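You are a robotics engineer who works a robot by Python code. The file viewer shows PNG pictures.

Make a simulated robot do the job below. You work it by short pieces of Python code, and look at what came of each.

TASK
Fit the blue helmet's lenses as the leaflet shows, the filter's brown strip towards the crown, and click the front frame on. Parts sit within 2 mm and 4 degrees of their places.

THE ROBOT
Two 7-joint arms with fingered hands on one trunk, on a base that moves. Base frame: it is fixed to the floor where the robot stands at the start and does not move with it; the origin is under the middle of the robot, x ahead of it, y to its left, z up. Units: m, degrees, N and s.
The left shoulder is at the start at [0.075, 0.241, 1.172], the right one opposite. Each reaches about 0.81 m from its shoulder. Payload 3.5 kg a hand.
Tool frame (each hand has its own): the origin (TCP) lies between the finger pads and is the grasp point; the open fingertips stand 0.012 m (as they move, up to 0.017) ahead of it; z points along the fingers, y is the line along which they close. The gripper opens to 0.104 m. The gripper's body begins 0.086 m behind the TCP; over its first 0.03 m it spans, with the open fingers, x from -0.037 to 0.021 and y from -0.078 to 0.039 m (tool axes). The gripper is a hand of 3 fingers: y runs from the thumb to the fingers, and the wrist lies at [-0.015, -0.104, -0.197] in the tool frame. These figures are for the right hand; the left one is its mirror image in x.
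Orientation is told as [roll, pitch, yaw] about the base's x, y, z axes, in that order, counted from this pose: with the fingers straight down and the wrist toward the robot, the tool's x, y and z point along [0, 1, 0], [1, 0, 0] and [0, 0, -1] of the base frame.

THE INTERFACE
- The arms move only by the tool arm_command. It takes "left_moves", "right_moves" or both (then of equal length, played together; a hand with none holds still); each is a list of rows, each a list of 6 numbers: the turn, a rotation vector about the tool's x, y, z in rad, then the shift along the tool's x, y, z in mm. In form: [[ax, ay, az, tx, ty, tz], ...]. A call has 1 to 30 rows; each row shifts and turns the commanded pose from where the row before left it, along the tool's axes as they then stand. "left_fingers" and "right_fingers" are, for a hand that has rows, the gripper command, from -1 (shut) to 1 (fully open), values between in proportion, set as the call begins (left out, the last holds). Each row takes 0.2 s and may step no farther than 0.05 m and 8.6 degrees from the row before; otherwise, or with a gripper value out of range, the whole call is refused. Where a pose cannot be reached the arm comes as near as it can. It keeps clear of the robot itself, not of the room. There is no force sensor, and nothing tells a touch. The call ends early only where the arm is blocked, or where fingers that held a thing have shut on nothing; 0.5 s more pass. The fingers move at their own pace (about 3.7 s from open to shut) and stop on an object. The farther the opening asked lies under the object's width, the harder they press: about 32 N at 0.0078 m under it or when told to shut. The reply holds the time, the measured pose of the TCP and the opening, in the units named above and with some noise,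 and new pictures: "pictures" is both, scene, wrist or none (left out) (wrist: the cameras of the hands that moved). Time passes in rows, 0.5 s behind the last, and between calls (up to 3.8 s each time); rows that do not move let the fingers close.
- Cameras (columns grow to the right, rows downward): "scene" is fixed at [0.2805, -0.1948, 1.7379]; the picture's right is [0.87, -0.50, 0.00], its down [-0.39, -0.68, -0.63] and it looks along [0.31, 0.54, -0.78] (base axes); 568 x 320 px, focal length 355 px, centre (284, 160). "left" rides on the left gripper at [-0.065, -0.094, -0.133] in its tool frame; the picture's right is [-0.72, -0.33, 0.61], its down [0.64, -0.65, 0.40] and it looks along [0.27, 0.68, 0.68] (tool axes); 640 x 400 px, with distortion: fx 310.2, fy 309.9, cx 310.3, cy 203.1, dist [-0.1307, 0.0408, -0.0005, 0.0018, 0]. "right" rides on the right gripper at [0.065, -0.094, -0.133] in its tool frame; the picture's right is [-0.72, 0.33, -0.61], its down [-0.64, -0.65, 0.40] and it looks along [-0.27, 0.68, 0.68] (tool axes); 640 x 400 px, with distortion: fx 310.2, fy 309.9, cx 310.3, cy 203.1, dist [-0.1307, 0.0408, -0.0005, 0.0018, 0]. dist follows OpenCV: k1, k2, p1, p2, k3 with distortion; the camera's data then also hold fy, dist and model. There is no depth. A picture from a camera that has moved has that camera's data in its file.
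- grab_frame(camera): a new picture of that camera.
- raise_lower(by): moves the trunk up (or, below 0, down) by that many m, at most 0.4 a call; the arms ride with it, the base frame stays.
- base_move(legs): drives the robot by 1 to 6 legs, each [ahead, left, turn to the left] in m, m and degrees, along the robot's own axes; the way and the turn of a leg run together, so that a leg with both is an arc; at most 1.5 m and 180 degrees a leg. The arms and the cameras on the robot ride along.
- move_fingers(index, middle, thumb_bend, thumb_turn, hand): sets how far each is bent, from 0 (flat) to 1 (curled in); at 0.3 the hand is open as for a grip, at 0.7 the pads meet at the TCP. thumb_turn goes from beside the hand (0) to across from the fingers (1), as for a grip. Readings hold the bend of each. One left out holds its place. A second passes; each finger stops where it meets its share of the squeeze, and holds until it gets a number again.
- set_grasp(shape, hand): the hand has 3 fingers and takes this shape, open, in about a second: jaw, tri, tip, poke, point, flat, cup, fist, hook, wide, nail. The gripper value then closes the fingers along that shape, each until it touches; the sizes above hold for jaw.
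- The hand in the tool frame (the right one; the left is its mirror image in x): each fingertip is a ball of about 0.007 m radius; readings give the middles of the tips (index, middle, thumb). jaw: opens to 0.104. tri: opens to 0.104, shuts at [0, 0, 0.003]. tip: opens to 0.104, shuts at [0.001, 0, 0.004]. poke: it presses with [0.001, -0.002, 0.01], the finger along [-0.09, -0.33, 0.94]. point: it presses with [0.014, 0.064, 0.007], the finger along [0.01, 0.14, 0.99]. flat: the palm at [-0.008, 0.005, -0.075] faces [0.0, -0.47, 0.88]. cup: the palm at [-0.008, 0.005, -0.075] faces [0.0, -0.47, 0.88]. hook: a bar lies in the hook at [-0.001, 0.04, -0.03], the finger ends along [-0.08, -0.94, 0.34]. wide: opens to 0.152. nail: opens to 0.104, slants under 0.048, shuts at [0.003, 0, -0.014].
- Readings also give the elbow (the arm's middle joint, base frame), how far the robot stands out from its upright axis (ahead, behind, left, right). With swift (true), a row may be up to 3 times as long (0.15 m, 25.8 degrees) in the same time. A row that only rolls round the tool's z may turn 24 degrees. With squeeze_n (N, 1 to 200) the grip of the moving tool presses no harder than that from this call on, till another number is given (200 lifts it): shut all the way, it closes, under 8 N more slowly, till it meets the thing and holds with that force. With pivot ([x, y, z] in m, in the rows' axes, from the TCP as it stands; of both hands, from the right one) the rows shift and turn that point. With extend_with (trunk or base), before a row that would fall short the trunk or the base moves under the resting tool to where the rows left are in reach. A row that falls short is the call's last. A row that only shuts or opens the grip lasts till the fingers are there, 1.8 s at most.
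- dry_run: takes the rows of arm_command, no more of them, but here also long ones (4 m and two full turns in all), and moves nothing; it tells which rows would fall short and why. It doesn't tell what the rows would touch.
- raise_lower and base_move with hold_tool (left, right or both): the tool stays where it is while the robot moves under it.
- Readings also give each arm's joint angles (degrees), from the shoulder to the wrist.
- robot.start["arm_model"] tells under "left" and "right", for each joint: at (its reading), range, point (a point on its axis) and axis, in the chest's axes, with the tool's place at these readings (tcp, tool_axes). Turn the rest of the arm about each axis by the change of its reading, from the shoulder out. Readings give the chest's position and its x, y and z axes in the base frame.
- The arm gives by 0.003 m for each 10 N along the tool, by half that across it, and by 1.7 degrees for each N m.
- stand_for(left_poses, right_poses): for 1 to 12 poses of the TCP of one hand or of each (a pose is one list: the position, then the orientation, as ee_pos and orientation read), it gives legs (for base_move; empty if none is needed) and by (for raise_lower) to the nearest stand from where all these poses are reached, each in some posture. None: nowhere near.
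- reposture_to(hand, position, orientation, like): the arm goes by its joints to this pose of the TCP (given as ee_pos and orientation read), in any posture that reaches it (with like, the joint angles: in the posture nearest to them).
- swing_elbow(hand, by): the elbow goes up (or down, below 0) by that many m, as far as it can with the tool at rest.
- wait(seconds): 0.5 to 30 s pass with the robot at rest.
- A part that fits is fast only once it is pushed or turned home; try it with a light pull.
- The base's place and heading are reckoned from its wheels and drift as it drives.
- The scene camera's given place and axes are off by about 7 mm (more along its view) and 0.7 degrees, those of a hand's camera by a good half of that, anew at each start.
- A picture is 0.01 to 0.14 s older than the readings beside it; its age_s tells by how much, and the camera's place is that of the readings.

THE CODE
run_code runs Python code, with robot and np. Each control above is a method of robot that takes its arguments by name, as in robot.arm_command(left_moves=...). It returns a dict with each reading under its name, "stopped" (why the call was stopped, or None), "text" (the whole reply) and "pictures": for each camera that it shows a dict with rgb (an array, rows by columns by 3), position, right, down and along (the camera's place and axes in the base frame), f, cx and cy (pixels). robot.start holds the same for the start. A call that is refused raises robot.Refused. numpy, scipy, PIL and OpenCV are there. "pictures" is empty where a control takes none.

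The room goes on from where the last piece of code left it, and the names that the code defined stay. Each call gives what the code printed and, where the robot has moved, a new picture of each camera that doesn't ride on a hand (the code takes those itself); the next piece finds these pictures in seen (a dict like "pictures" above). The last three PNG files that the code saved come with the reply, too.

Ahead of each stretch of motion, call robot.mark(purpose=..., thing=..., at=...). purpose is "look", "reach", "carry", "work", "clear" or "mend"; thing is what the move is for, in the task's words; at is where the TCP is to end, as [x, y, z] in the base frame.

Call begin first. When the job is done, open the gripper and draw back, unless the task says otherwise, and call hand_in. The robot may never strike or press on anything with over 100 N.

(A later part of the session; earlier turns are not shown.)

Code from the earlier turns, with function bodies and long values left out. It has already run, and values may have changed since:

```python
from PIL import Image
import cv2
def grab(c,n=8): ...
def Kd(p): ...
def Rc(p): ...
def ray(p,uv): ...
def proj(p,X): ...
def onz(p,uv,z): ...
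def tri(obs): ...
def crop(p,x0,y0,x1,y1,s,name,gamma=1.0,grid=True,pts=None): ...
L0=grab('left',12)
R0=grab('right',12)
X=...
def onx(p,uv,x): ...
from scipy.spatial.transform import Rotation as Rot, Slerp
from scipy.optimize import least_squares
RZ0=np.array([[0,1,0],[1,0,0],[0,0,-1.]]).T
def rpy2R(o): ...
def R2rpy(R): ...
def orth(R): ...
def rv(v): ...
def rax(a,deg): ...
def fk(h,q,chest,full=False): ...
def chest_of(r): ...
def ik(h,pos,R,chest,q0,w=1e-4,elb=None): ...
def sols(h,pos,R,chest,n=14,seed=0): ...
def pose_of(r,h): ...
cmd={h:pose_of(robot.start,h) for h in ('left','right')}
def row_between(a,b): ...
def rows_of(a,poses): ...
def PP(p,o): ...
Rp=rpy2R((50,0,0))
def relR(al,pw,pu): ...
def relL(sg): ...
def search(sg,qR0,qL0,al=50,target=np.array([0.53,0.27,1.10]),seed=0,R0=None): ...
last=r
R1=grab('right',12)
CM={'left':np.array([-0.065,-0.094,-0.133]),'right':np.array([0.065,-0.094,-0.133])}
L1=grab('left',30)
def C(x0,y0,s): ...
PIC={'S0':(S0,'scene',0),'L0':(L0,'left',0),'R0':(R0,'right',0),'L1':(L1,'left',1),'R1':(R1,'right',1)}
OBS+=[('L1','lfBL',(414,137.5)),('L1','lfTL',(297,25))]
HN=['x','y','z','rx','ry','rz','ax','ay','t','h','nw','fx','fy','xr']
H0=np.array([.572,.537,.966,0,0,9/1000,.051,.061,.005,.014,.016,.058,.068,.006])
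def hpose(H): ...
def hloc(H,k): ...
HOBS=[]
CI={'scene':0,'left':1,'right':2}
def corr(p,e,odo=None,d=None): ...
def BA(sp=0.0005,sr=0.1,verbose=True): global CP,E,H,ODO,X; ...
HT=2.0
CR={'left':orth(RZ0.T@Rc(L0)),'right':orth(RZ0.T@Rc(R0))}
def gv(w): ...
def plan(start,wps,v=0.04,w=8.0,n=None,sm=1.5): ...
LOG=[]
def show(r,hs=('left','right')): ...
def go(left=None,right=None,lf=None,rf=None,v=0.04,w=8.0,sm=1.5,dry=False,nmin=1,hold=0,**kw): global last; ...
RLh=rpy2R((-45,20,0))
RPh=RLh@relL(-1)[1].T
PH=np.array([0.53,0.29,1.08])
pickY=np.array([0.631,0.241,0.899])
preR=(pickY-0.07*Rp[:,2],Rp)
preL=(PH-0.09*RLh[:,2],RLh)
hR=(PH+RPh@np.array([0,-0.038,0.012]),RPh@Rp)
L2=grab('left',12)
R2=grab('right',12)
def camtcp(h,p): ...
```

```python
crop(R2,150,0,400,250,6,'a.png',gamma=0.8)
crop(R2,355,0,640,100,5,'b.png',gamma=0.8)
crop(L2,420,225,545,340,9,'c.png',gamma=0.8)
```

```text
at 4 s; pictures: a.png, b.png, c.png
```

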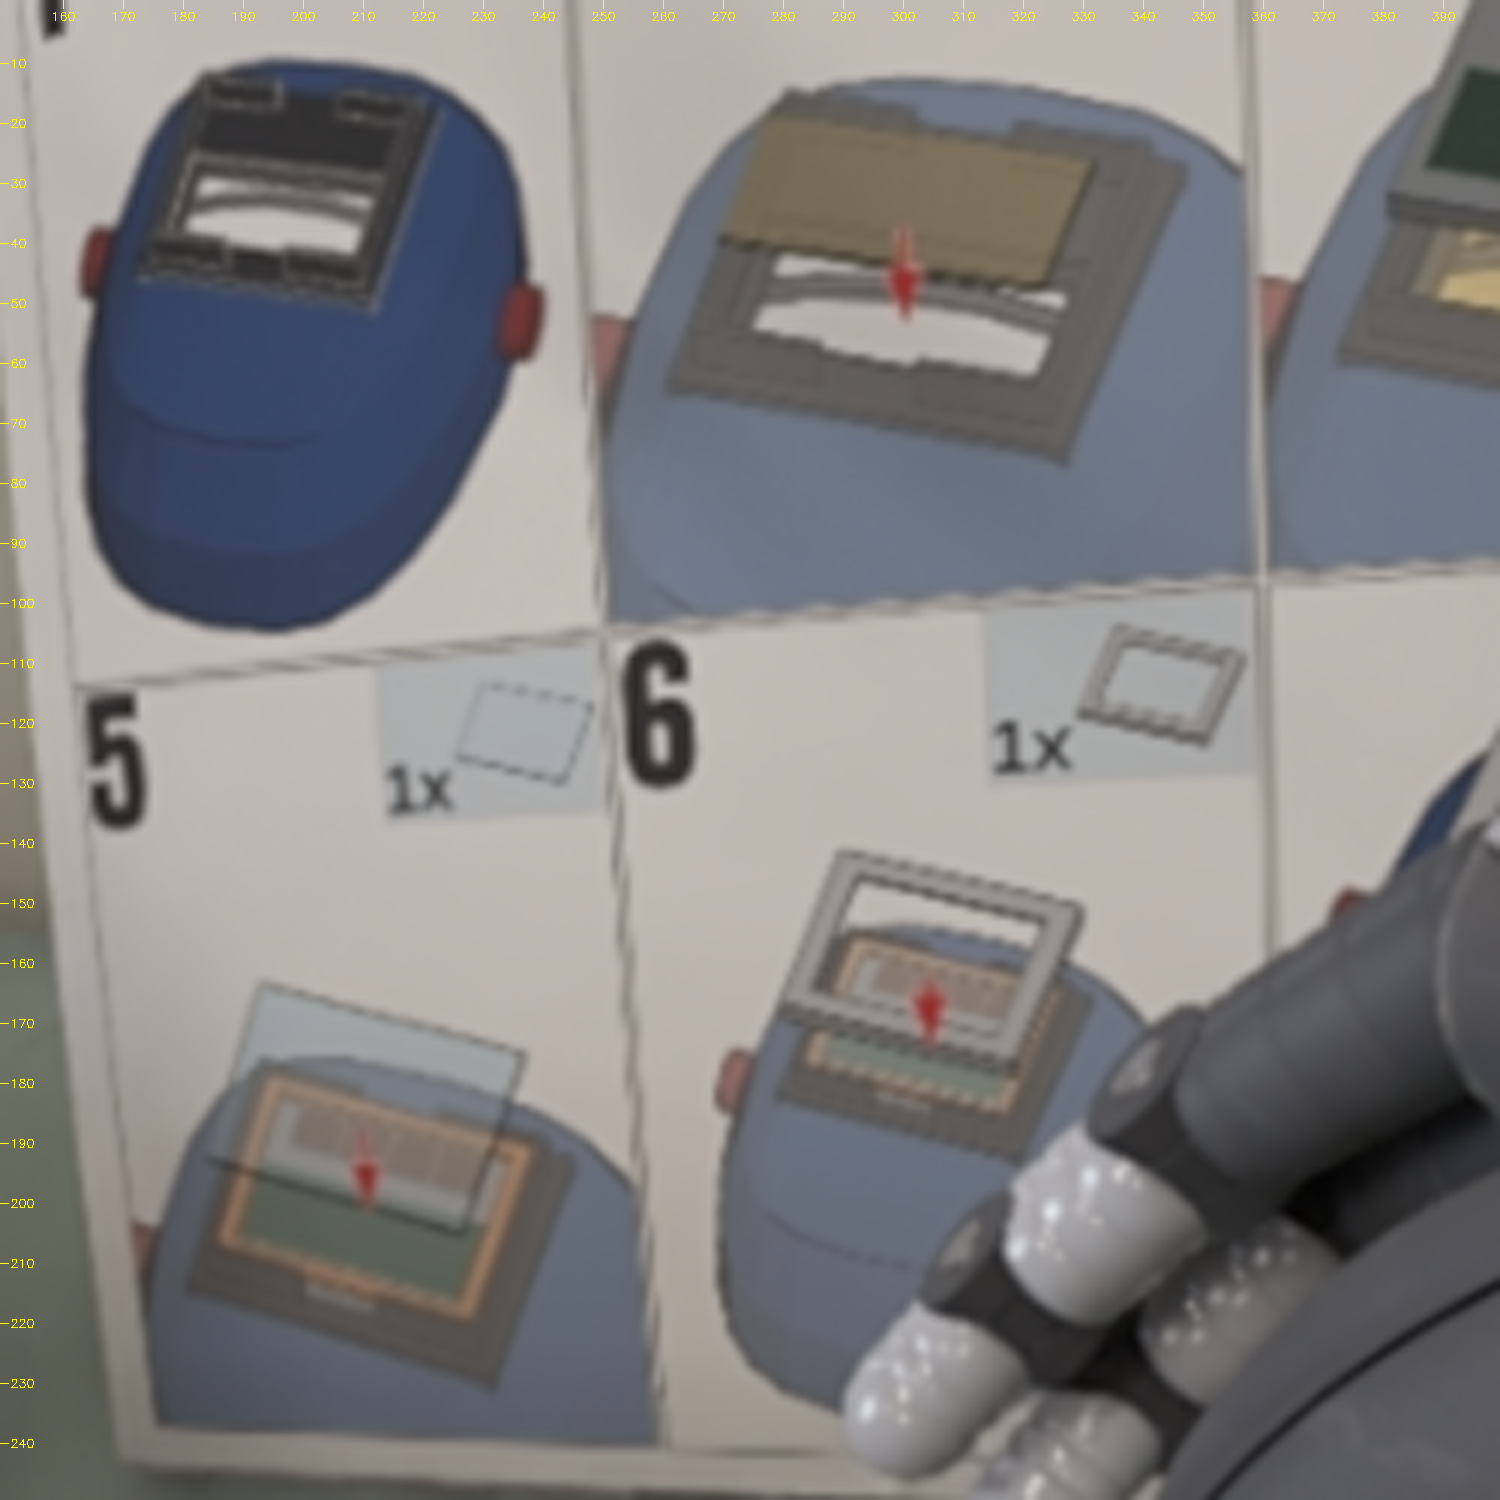

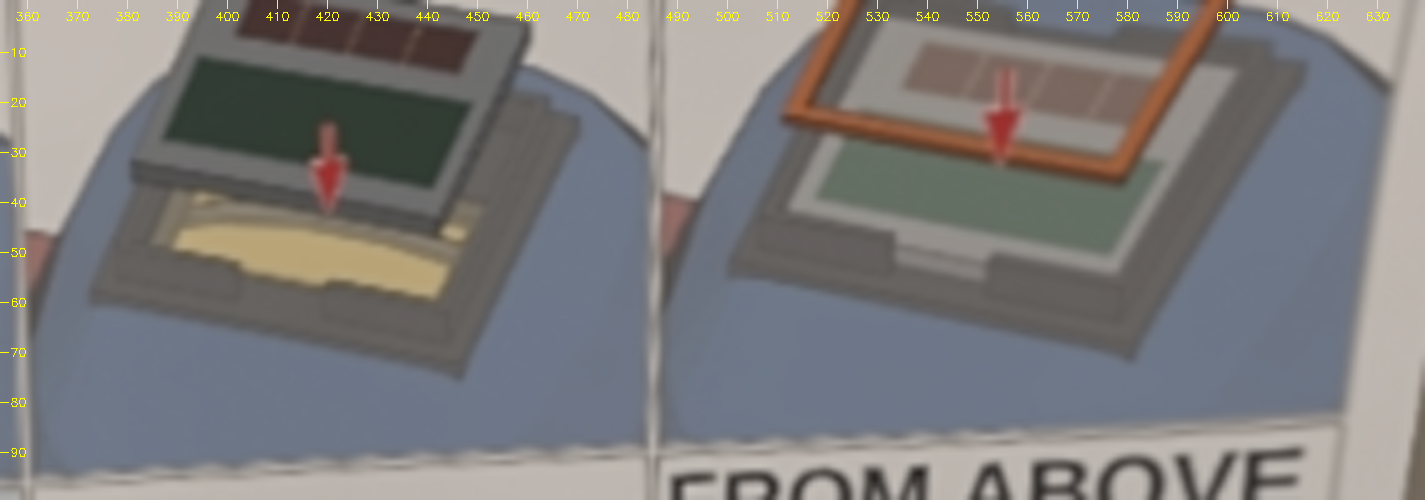

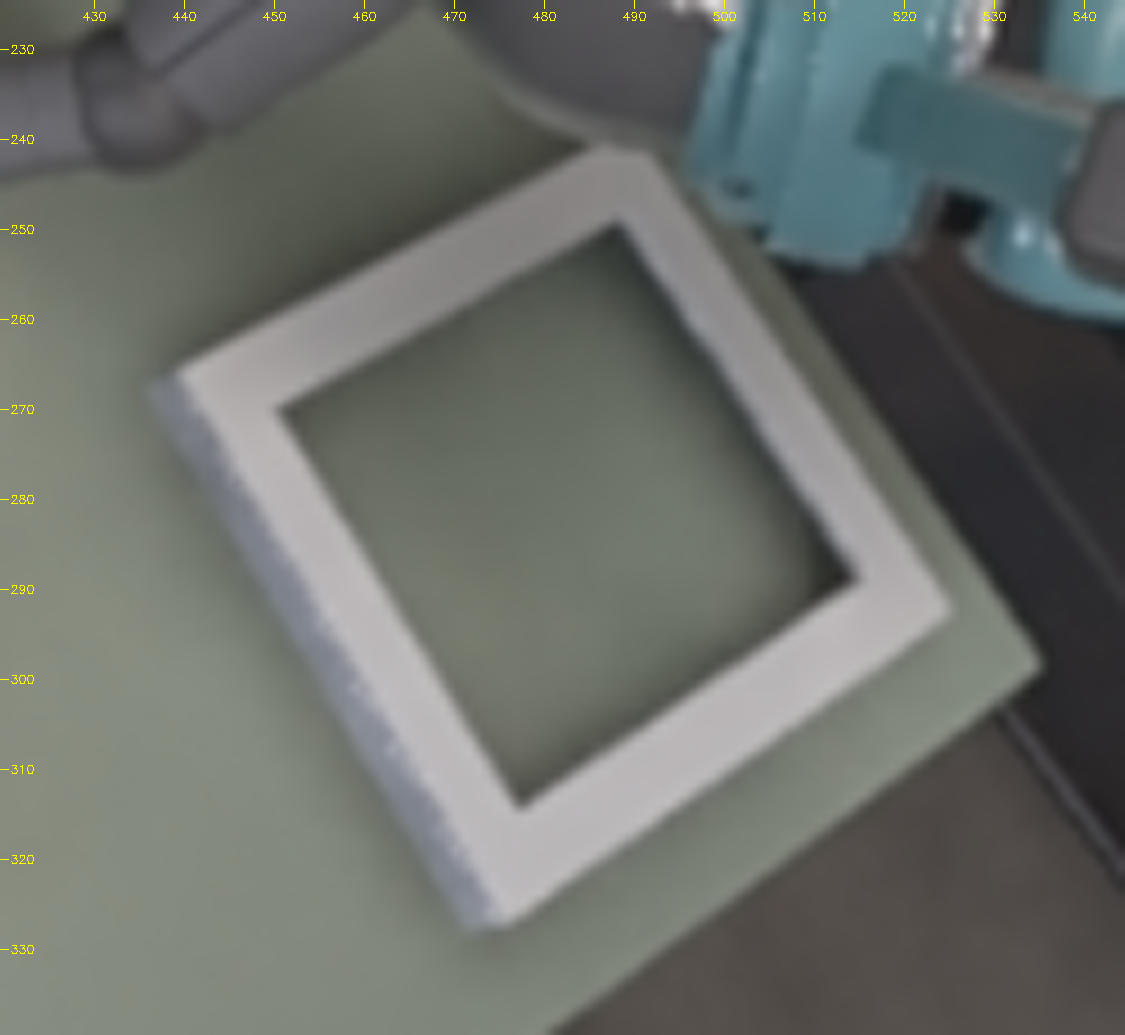

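```python
def blend(h,p,r,wc=0.5):
    a1,A1=camtcp(h,p);a2,A2=pose_of(r,h);a0,A0=cmd[h][:2];w=[wc,(1-wc)/2,(1-wc)/2]
    a=w[0]*a0+w[1]*a1+w[2]*a2;A=Rot.from_matrix([A0,A1,A2]).mean(w).as_matrix()
    q=dict(p);q['position']=a+A@CM[h];q['right'],q['down'],q['along']=(A@CR[h]).T;q['tool']=(a,A);q['tips']=np.array(r[h+'_fingertips']);q['hand']=h;q['raw']=(a1,A1);return q
L2=blend('left',L2,last);R2=blend('right',R2,last)
PIC['L2']=(L2,'left',1);PIC['R2']=(R2,'right',1)
c=C(0,225,7)
for k,u in dict(fLn=(112,755),fLf=(217,654),fRf=(1187,1103),cL=(528,339),yL=(1063,214),lfBL=(1190,128)).items(): OBS.append(('R2',k,c(*u)))
c=C(160,195,6)
for k,u in dict(cR=(293,726),yR=(640,519)).items(): OBS.append(('R2',k,c(*u)))
TOBS=[('right',R2['tips'][0],c(846,244)),('right',R2['tips'][1],c(967,346))]
c=C(260,160,6)
for k,u in dict(yL=(127,572),yR=(570,471),cR=(714,617),fRf=(774,774),fRn=(791,813),gR=(882,1038),rNL=(222,1328),rNR=(787,1128)).items(): OBS.append(('L2',k,c(*u)))
TOBS+=[('left',L2['tips'][0],c(291,324)),('left',L2['tips'][1],c(180,422))]
FOBS=[('L2',R2['tool'][0]+R2['tool'][1]@R2['tips'][2],c(785,480))]
c=C(420,225,9)
for k,u in dict(FrFL=(177,372),FrNL=(503,927),FrNR=(953,610)).items(): OBS.append(('L2',k,c(*u)))
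OBS.append(('L2','lfTL',(179.5,14.5)))
def toolcam(h,e=None):
    p=dict(L0);p['position']=CM[h].copy();p['right'],p['down'],p['along']=CR[h].T
    return corr(p,E[CI[h]] if e is None else e)
def BA(sp=0.0005,sr=0.12,verbose=True):
    global E,ODO,H,X,CP
    names=list(PIC);ks=sorted({k for n,k,u in OBS if sum(o[1]==k for o in OBS)>1})
    X0=np.array([tri([(PIC[n][0],np.array(u)) for n,kk,u in OBS if kk==k])[0] for k in ks])
    def un(x): return x[:18].reshape(3,6),x[18:21],x[21:35],x[35:35+6*len(names)].reshape(-1,6),x[35+6*len(names):].reshape(-1,3)
    def cams(E,odo,D): return {n:corr(PIC[n][0],E[CI[PIC[n][1]]],odo if PIC[n][2]==0 else None,D[i]) for i,n in enumerate(names)}
    def f(x,rep=False):
        E,odo,H,D,X=un(x);cp=cams(E,odo,D);hp,hR=hpose(H);out=[]
        for n in names:
            o=[(k,X[ks.index(k)],u) for nn,k,u in OBS if nn==n and k in ks]+[(k,hp+hR@hloc(H,k),u) for nn,k,u in HOBS if nn==n]+[('fix',k,u) for nn,k,u in FOBS if nn==n]
            if not o: continue
            e=proj(cp[n],[a[1] for a in o])-np.array([a[2] for a in o]);out.append((e/np.array([[1.0 if a[0]=='fix' else .5] for a in o])).ravel())
            if rep: print(n,'rms',round(float(np.sqrt((e**2).mean())),2),[(a[0],np.round(b,1)) for a,b in zip(o,e) if np.abs(b).max()>1.2 or a[0]=='fix'])
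        for h,t,u in TOBS:
            e=proj(toolcam(h,E[CI[h]]),t)[0]-u;out.append(e/0.7)
            if rep: print('tip',h,e.round(1))
        out+=[(E[:,:3]/np.array([[.006],[.003],[.003]])).ravel(),(E[:,3:]/np.radians([[.6],[.35],[.35]])).ravel(),odo/np.array([.004,.004,.006]),(D[:,:3]/sp).ravel(),(D[:,3:]/np.radians(sr)).ravel(),H[3:5]*1000/HT]
        return np.concatenate(out)
    s=least_squares(f,np.r_[np.zeros(21),H0,np.zeros(6*len(names)),X0.ravel()],x_scale=1e-3,loss='soft_l1',f_scale=2)
    E,ODO,H,D,XX=un(s.x);X=dict(zip(ks,XX));CP=cams(E,ODO,D);f(s.x,True)
    sd=np.sqrt(np.diag(np.linalg.pinv(s.jac.T@s.jac)))
    print('E mm/deg',np.c_[E[:,:3]*1e3,np.degrees(E[:,3:])].round(2),'odo',ODO)
    print({n:(round(float(v*1e3),1),round(float(d*1e3),1)) for n,v,d in zip(HN,H,sd[21:35])})
    if verbose:
        for i,k in enumerate(ks): print(k,X[k],un(sd)[4][i])
BA()
```

```text
S0 rms 0.35 [('ti_N_R', array([-1. ,  1.5]))]
L0 rms 0.23 []
R0 rms 0.24 []
L1 rms 0.35 []
R1 rms 0.22 []
L2 rms 0.24 [('fix', array([0. , 0.4]))]
R2 rms 0.19 []
tip right [-0.2 -0.3]
tip right [0.2 0.2]
tip left [-0.4  0.1]
tip left [ 0.6 -0.2]
E mm/deg [[ 1.89 -0.57 -9.39  0.14  0.04 -0.08]
 [-1.71 -2.18  4.87  0.    0.06  0.03]
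 [ 0.75  1.56  0.39  0.34  0.   -0.13]] odo [-0.0009 -0.      0.0014]
{'x': (570.9, 1.4), 'y': (534.4, 0.9), 'z': (974.0, 1.7), 'rx': (0.1, 0.4), 'ry': (-0.8, 0.7), 'rz': (8.7, 0.3), 'ax': (48.8, 0.6), 'ay': (59.5, 0.3), 't': (4.7, 0.4), 'h': (13.8, 0.5), 'nw': (16.6, 0.2), 'fx': (57.6, 0.9), 'fy': (65.8, 0.6), 'xr': (11.6, 1.2)}
FrFL [0.5718 0.0762 0.8621] [0.0012 0.0009 0.0018]
FrFR [ 0.591  -0.0506  0.8621] [0.0016 0.0014 0.0023]
FrNL [0.465  0.06   0.8613] [0.001  0.001  0.0019]
FrNR [ 0.4847 -0.0674  0.8617] [0.0013 0.0017 0.0025]
cL [0.5852 0.3314 0.9473] [0.0009 0.0007 0.0011]
cR [0.5868 0.2212 0.9473] [0.0008 0.0006 0.001 ]
fLf [0.5514 0.331  0.9472] [0.0009 0.0007 0.001 ]
fLn [0.5423 0.3304 0.9477] [0.0009 0.0007 0.001 ]
fRf [0.5527 0.2212 0.9468] [0.0008 0.0006 0.001 ]
fRn [0.5441 0.2212 0.9468] [0.0009 0.0007 0.0012]
gL [0.4971 0.3295 0.9478] [0.0009 0.0007 0.0013]
gR [0.4979 0.221  0.9483] [0.0008 0.0007 0.0012]
lfBL [0.6863 0.3845 0.8559] [0.0013 0.001  0.0016]
lfBR [ 0.7531 -0.03    0.8552] [0.0022 0.0014 0.0025]
lfTL [0.8353 0.409  1.1151] [0.0023 0.0009 0.0016]
lfTR [ 0.9011 -0.0059  1.1154] [0.0026 0.0013 0.0017]
rFR [0.6574 0.2076 0.858 ] [0.003  0.0015 0.004 ]
rNL [0.4807 0.3449 0.8544] [0.0009 0.0009 0.0014]
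rNR [0.4821 0.2055 0.8556] [0.0009 0.0008 0.0016]
yL [0.6356 0.3312 0.9083] [0.001  0.0008 0.0012]
yR [0.6366 0.2229 0.9087] [0.0009 0.0007 0.0012]
at 4 s; pictures: none, as the robot has not moved
```

```python
Rk=rax((0,0,1),0.65)
Rp=Rk@rpy2R((50,0,0))
pickY=np.array([0.6358,0.2372,0.896])
r=go(right=[(pickY,Rp)],v=0.02)
def fingers(h,val,n=2,**kw):
    global last
    r=robot.arm_command(**{h+'_moves':[[0.]*6]*n,h+'_fingers':val},**kw);last=r;LOG.append((r,dict(cmd)));show(r,[h]);return r
R3=blend('right',grab('right',6),last);L3=blend('left',grab('left',6),last)
crop(R3,60,100,400,400,4,'a.png',gamma=0.7);crop(L3,260,160,440,320,6,'b.png',gamma=0.8)
```

```text
5 rows t 5.8 stopped None
  right [0.636  0.2385 0.8974] [49.9, 0.0, 0.7] err mm [0.2 1.3 1.4] deg [-0.1 -0.   0. ] w 0.0224 q [77.3, 13.4, -89.3, 77.5, -146.0, 28.9, -73.7] 
    tips [[0.0063, 0.0185, 0.0044], [-0.0107, 0.0178, 0.0037], [0.0002, -0.0189, 0.003]] bend [0.61, 0.62, 0.61, 1.0]
at 6 s; pictures: scene, a.png, b.png
```

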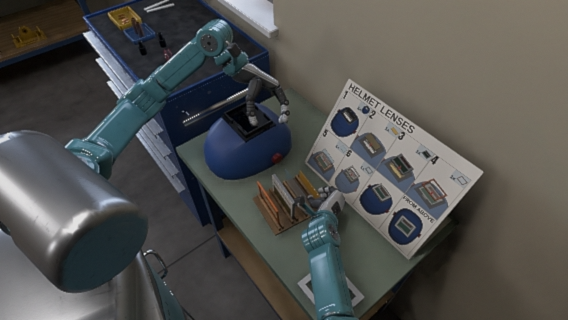

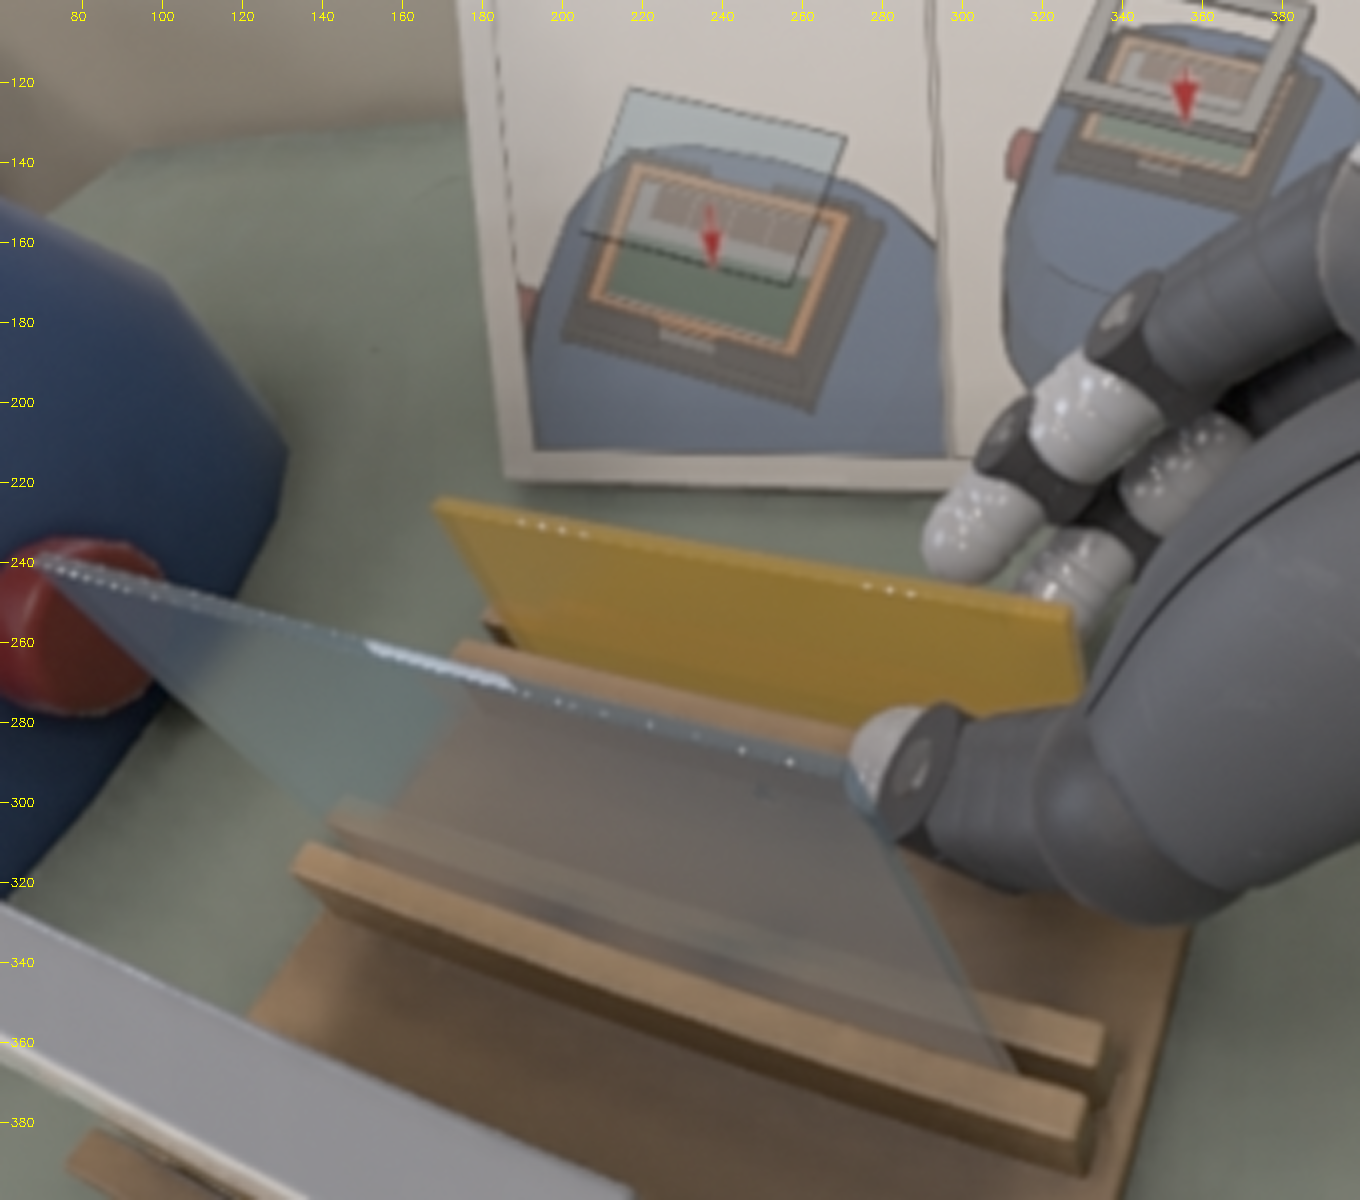

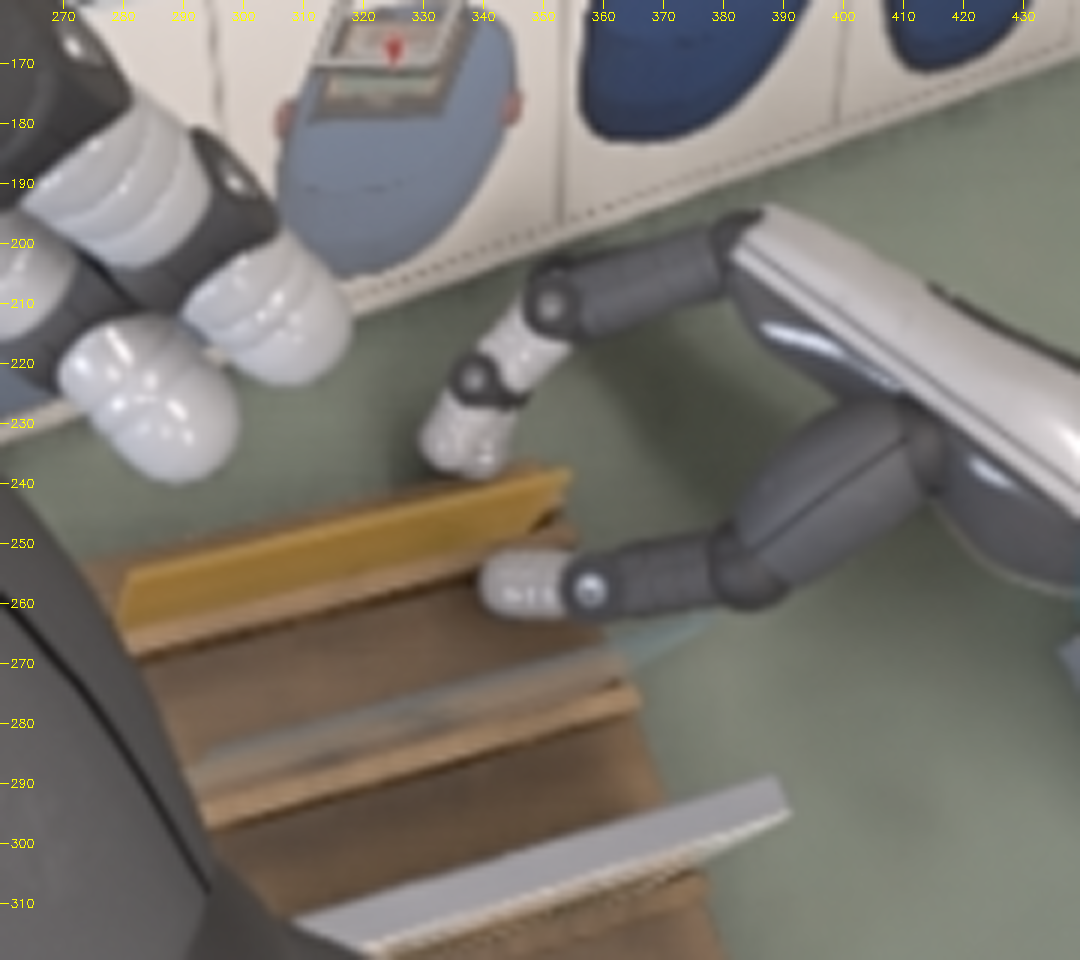

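```python
r=fingers('right',-1,n=2,squeeze_n=12)
R4=blend('right',grab('right',6),last);L4=blend('left',grab('left',6),last)
crop(R4,140,180,380,340,6,'a.png',gamma=0.7);crop(L4,260,160,440,320,6,'b.png',gamma=0.8)
```

```text
t 7.4 stopped None
  right [0.636  0.2382 0.8974] [49.9, 0.0, 0.6] err mm [0.2 1.  1.4] deg [-0.1 -0.  -0. ] w 0.0 q [77.3, 13.4, -89.2, 77.5, -146.1, 29.0, -73.6] 
    tips [[0.0067, 0.0049, 0.0039], [-0.0108, 0.0064, 0.003], [0.0003, -0.0085, 0.0024]] bend [0.7, 0.7, 0.69, 1.0]
at 7 s; pictures: scene, a.png, b.png
```

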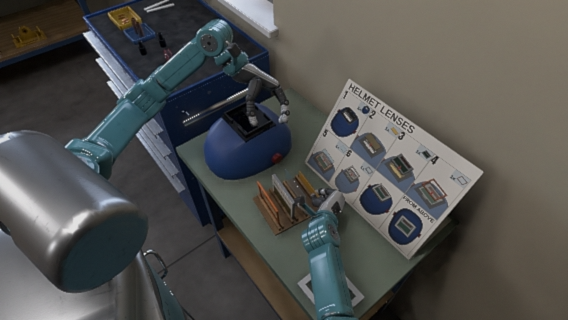

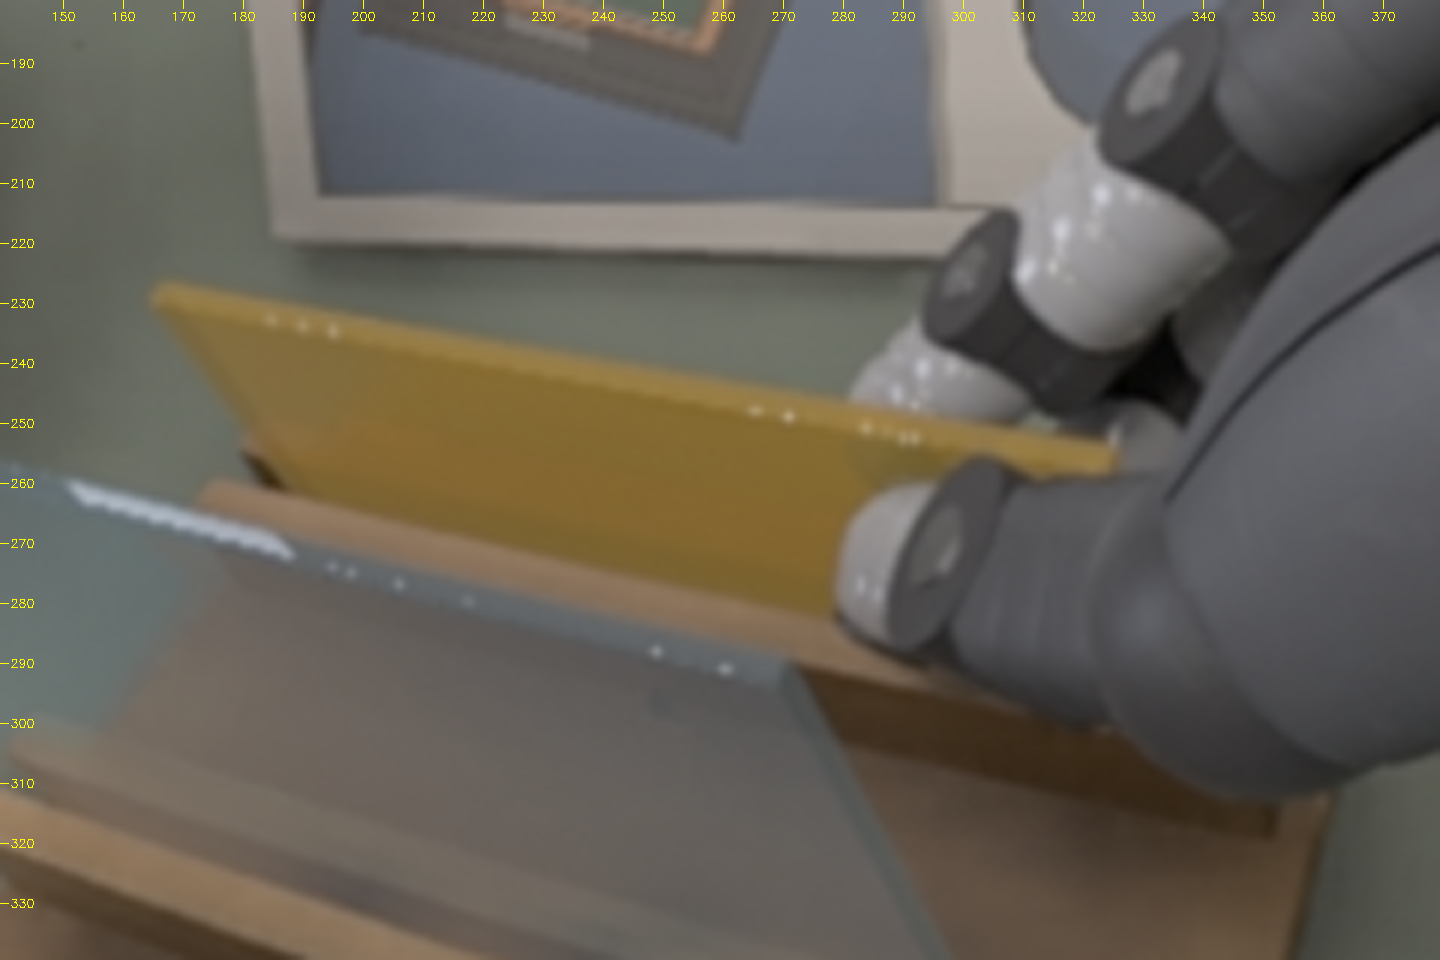

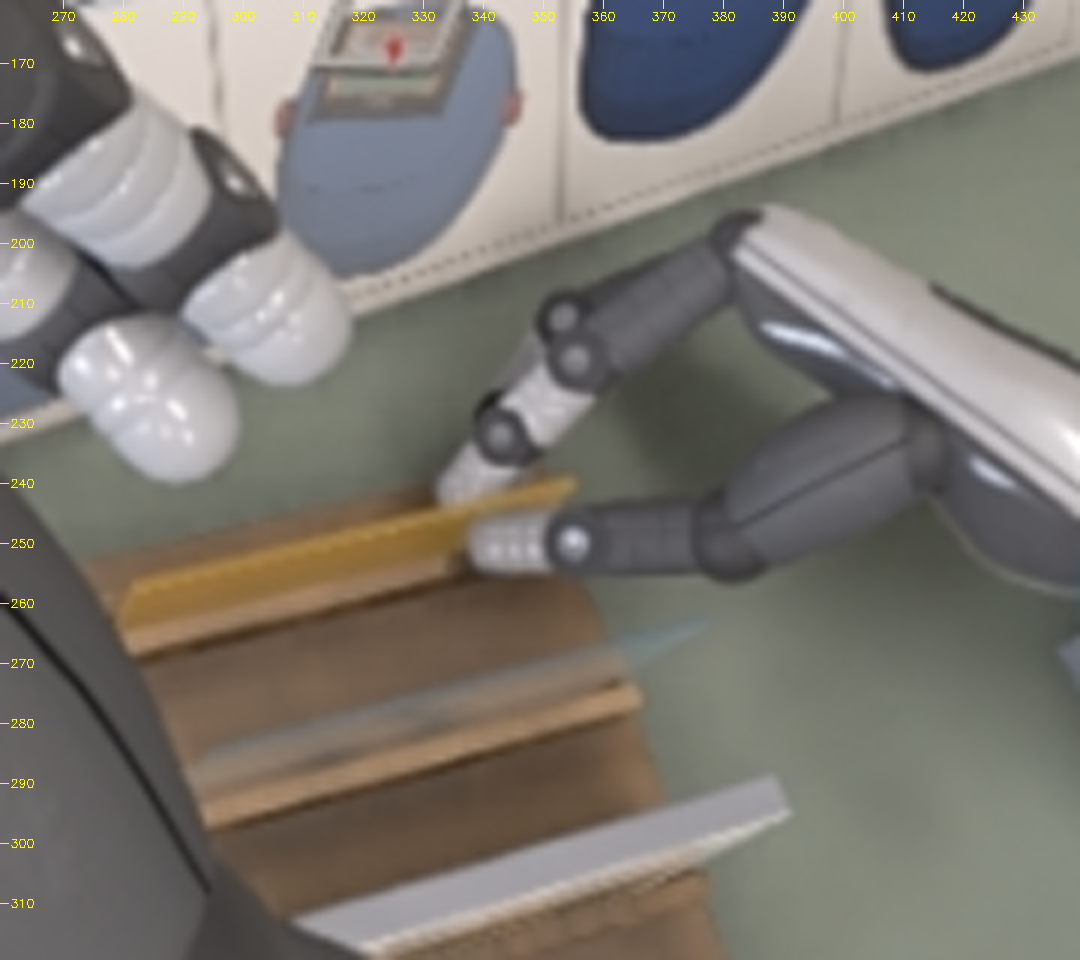

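```python
def inv(T): return (-T[1].T@T[0],T[1].T)
def mul(A,B): return (A[0]+A[1]@B[0],A[1]@B[1])
GR=mul(inv(R4['tool']),(np.array([0.6345,0.277,0.883]),Rk))   # plate in the right tool
hR=mul((PH,RPh),inv(GR))
robot.mark(purpose='carry',thing='yellow inner lens',at=hR[0].tolist())
r=go(right=[(pickY+[0,0,0.02],Rp,0.01),(pickY+[0,0,0.115],Rp),hR])
R5=blend('right',grab('right',10),last);L5=blend('left',grab('left',10),last)
def corners(T,dims,s=0):
    t,w,u=dims
    return np.array([T[0]+T[1]@np.array([s*t/2,a*w/2,b*u/2]) for a,b in ((1,1),(-1,1),(-1,-1),(1,-1))])
def cam(p): return corr(p,E[CI[p['hand']]])
DY=(0.002,0.108,0.051)
Tp=mul(R5['tool'],GR)
crop(R5,0,0,640,400,2,'a.png',gamma=0.7,pts=proj(cam(R5),corners(Tp,DY)));crop(L5,0,0,640,400,2,'b.png',gamma=0.8,pts=proj(cam(L5),corners(Tp,DY)))
```

```text
17 rows t 11.2 stopped None
  right [0.5267 0.2622 1.1129] [-13.0, -41.9, 71.3] err mm [-0.4 -0.8  1.7] deg [ 0.2 -0.2  0.1] w 0.0 q [101.4, 21.6, -89.5, 112.1, -156.7, 31.6, -117.8] 
    tips [[0.0072, 0.0041, 0.004], [-0.0111, 0.0059, 0.0042], [0.0003, -0.0085, 0.0024]] bend [0.7, 0.7, 0.7, 1.0]
at 11 s; pictures: scene, a.png, b.png
```

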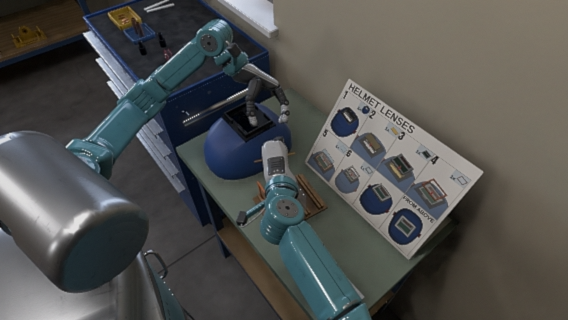

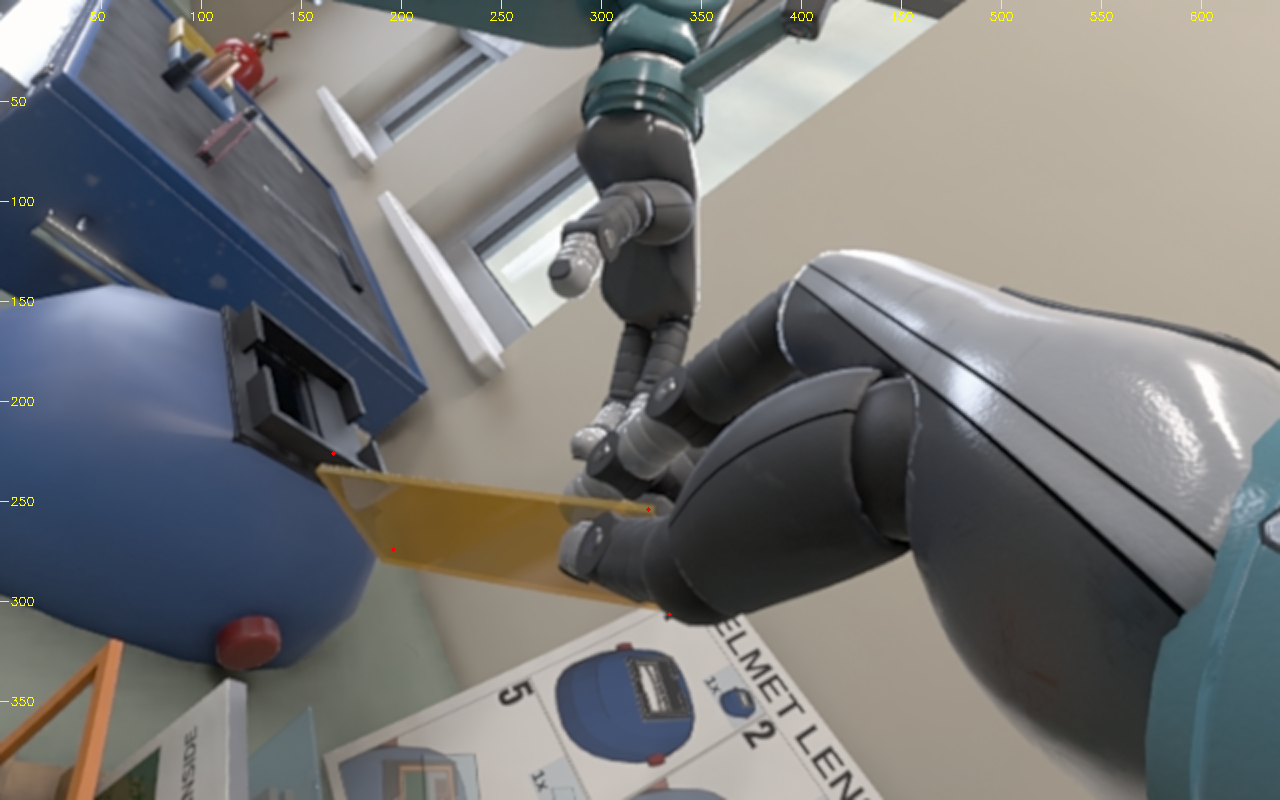

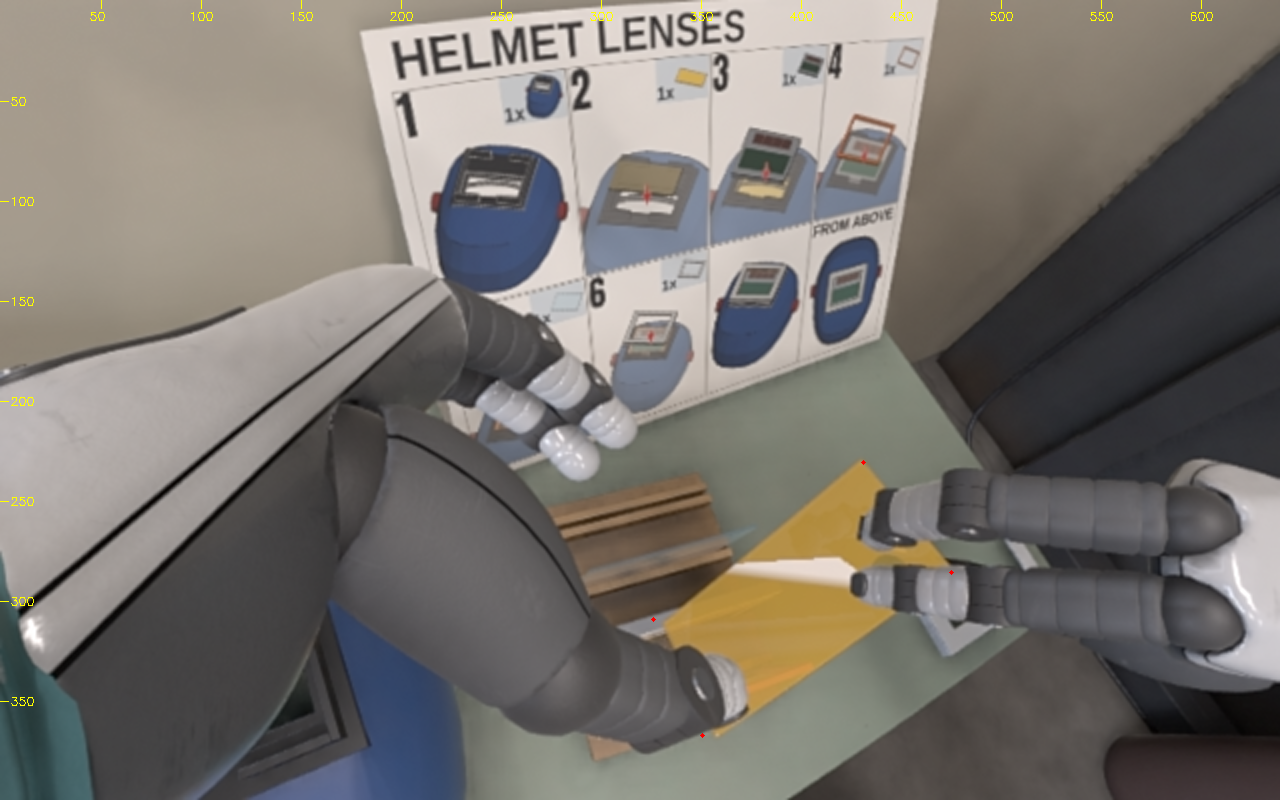

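```python
from scipy.ndimage import map_coordinates, gaussian_filter1d
def find_edge(p,cm,A,B,rng=2.5,step=2.0,gam=0.7,pol=0):
    img=255*(p['f32']/255)**gam
    ab=proj(cm,[A,B]);n=max(3,int(np.linalg.norm(ab[1]-ab[0])/step));ts=np.linspace(0,1,n)
    Xs=A+ts[:,None]*(B-A);uv=proj(cm,Xs);d=proj(cm,Xs+(B-A)*1e-3)-uv;d/=np.linalg.norm(d,axis=1)[:,None];nr=np.c_[-d[:,1],d[:,0]]
    s=np.arange(-rng-2,rng+2.01,0.1);out=[]
    for t,u,dd,nn in zip(ts,uv,d,nr):
        if not(3<u[0]<img.shape[1]-4 and 3<u[1]<img.shape[0]-4): continue
        pr=0
        for k in (-1,0,1):
            q=u+k*dd+s[:,None]*nn
            pr=pr+np.stack([map_coordinates(img[:,:,c],[q[:,1],q[:,0]],order=1,mode='nearest') for c in range(3)],1)/3
        gg=gaussian_filter1d(pr,6,axis=0,order=1)*10;g=np.linalg.norm(gg,axis=1) if pol==0 else pol*gg.sum(1)/1.73
        g=g[20:-20];i=int(np.argmax(g))
        if 0<i<len(g)-1 and g[i]>1.2: out.append((t,u+s[20+i]*nn,nn,g[i]))
    return out
def edgefit(model,x0,prior,rngs=(3,2,1.5),draw=None,sig=0.4,verbose=True):
    # model(x)-> list of (name,pic,cam,A,B[,pol]); prior(x)-> residuals
    x=np.array(x0,float)
    for rng in rngs:
        M=[find_edge(m[1],m[2],m[3],m[4],rng,pol=m[5] if len(m)>5 else 0) for m in model(x)]
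        def res(x):
            o=[]
            for m,e in zip(model(x),M):
                if not e: o.append(np.zeros(0));continue
                t=np.array([a[0] for a in e]);uv=proj(m[2],m[3]+t[:,None]*(m[4]-m[3]))
                o.append(((uv-np.array([a[1] for a in e]))*np.array([a[2] for a in e])).sum(1))
            return o
        def f(x):
            return np.concatenate([np.sign(e)*np.sqrt(np.log1p((e/0.5)**2))*0.5/sig*np.sqrt(min(1,5/max(len(e),1))) for e in res(x)]+[prior(x)])
        s=least_squares(f,x,x_scale='jac');x=s.x
    sd=np.sqrt(np.diag(np.linalg.pinv(s.jac.T@s.jac)))
    if verbose: print(' '.join(f"{m[0]}:{len(e)}/{np.median(e):.2f}/{np.median(np.abs(e-np.median(e))):.2f}" for m,e in zip(model(x),res(x)) if len(e)))
    return x,sd,M
def overlay(p,segs,box,s,name,gamma=0.7,M=None):
    x0,y0,x1,y1=box;crop(p,x0,y0,x1,y1,s,name,gamma);a=np.array(Image.open(name))
    for i,m in enumerate(segs):
        if m[1] is not p: continue
        L=np.linalg.norm(np.diff(proj(m[2],[m[3],m[4]]),axis=0))
        for u,v in proj(m[2],m[3]+np.linspace(0,1,max(2,int(L*s/9)))[:,None]*(m[4]-m[3])): cv2.circle(a,(int((u-x0+.5)*s),int((v-y0+.5)*s)),1,(255,0,0),-1)
        if M:
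            for e in M[i]: cv2.circle(a,(int((e[1][0]-x0+.5)*s),int((e[1][1]-y0+.5)*s)),1,(0,255,0),-1)
    Image.fromarray(a).save(name)
def plate_segs(T,dims,p,cm,spec,tag=''):
    # edges: top(+u) runs +w -> -w, right(-w) runs top->bottom, bot runs -w->+w, left(+w) bottom->top ; side: 's' silhouette, +1/-1 face
    cl=T[1].T@(cm['position']-T[0]);out=[]
    for e in spec:
        k,t0,t1=e[:3];side=e[3] if len(e)>3 else 's'
        i=['top','right','bot','left'].index(k)
        if side=='s':
            vis=[cl[2]>dims[2]/2,cl[1]<-dims[1]/2,cl[2]<-dims[2]/2,cl[1]>dims[1]/2][i];side=np.sign(cl[0])*(-1 if vis else 1)
        c=corners(T,dims,side);A,B=c[i],c[(i+1)%4]
        out.append((tag+k,p,cm,A+t0*(B-A),A+t1*(B-A)))
    return out
def dT(T,x): return (T[0]+T[1]@(np.array(x[:3])/1000),T[1]@rv(np.radians(x[3:6])))
def ptfit(T,dims,obs):
    def f(x): return np.concatenate([proj(cam(p),corners(dT(T,x),dims,o[0] if o else 0)[i])[0]-u for p,i,u,*o in obs]+[np.array(x)/20])
    s=least_squares(f,np.zeros(6));print('pt',s.x.round(1),s.fun[:-6].round(1));return dT(T,s.x)
def camd(p,d): return corr(p,E[CI[p['hand']]],None,np.r_[np.array(d[:3])/1000,np.radians(d[3:6])])
T1=ptfit(Tp,DY,[(R5,0,(159,232.5)),(R5,3,(189.5,280)),(R5,1,(325,254)),(L5,2,(431.5,230)),(L5,3,(331.5,310)),(L5,0,(358,368.5))])
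specR=[('top',.03,.8),('left',.05,.95),('bot',.35,.95)];specL=[('bot',.03,.5),('bot',.7,.97),('top',.2,.72),('right',.03,.25),('right',.75,.9),('left',.05,.25)]
def model(x):
    T=dT(T1,x[:6]);d=(DY[0],DY[1]+x[6]/1000,DY[2]+x[7]/1000)
    return plate_segs(T,d,R5,camd(R5,x[8:14]),specR,'R')+plate_segs(T,d,L5,cam(L5),specL,'L')
x,sd,M=edgefit(model,np.zeros(14),lambda x:np.r_[x[:6]/10,x[6:8]/0.5,x[8:11]/0.7,x[11:14]/0.15])
print(x.round(2),sd.round(2));T2=dT(T1,x[:6]);G=mul(inv(R5['tool']),T2);print(G)
print('tips off plate',[(mul(inv(G),(t,np.eye(3)))[0]*1e3).round(1) for t in R5['tips']])
overlay(R5,model(x),(140,200,350,320),6,'a.png',M=M);overlay(L5,model(x),(315,215,495,385),6,'b.png',M=M)
```

```text
pt [-3.3 -0.5  0.7  0.7 -0.3  4. ] [ 0.2  0.5  1.5  0.5  0.2  0.1 -0.4  0.5  0.3  1.8 -0.6  0.2]
Rtop:60/0.09/0.20 Rleft:25/0.10/0.10 Rbot:41/0.01/0.10 Lbot:32/0.01/0.05 Lbot:13/-0.10/0.00 Ltop:37/-0.00/0.01 Lright:8/0.00/0.05 Lright:4/0.04/0.05 Lleft:5/-0.00/0.00
[ 0.24 -0.15 -0.5  -0.16 -1.23  0.21  0.1   0.08  0.5   0.41  0.22 -0.06  0.09 -0.03] [0.61 0.22 0.26 0.16 0.26 0.26 0.32 0.2  0.57 0.58 0.67 0.13 0.13 0.14]
(array([ 0.0147, -0.004 ,  0.0379]), array([[ 0.0689,  0.6487,  0.7579],
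       [ 0.9968, -0.0748, -0.0267],
       [ 0.0394,  0.7573, -0.6518]]))
tips off plate [array([  6.2, -31.2,  16.2]), array([  6.8, -43. ,   2.2]), array([ -6.9, -35.9,  12.4])]
at 11 s; pictures: a.png, b.png
```

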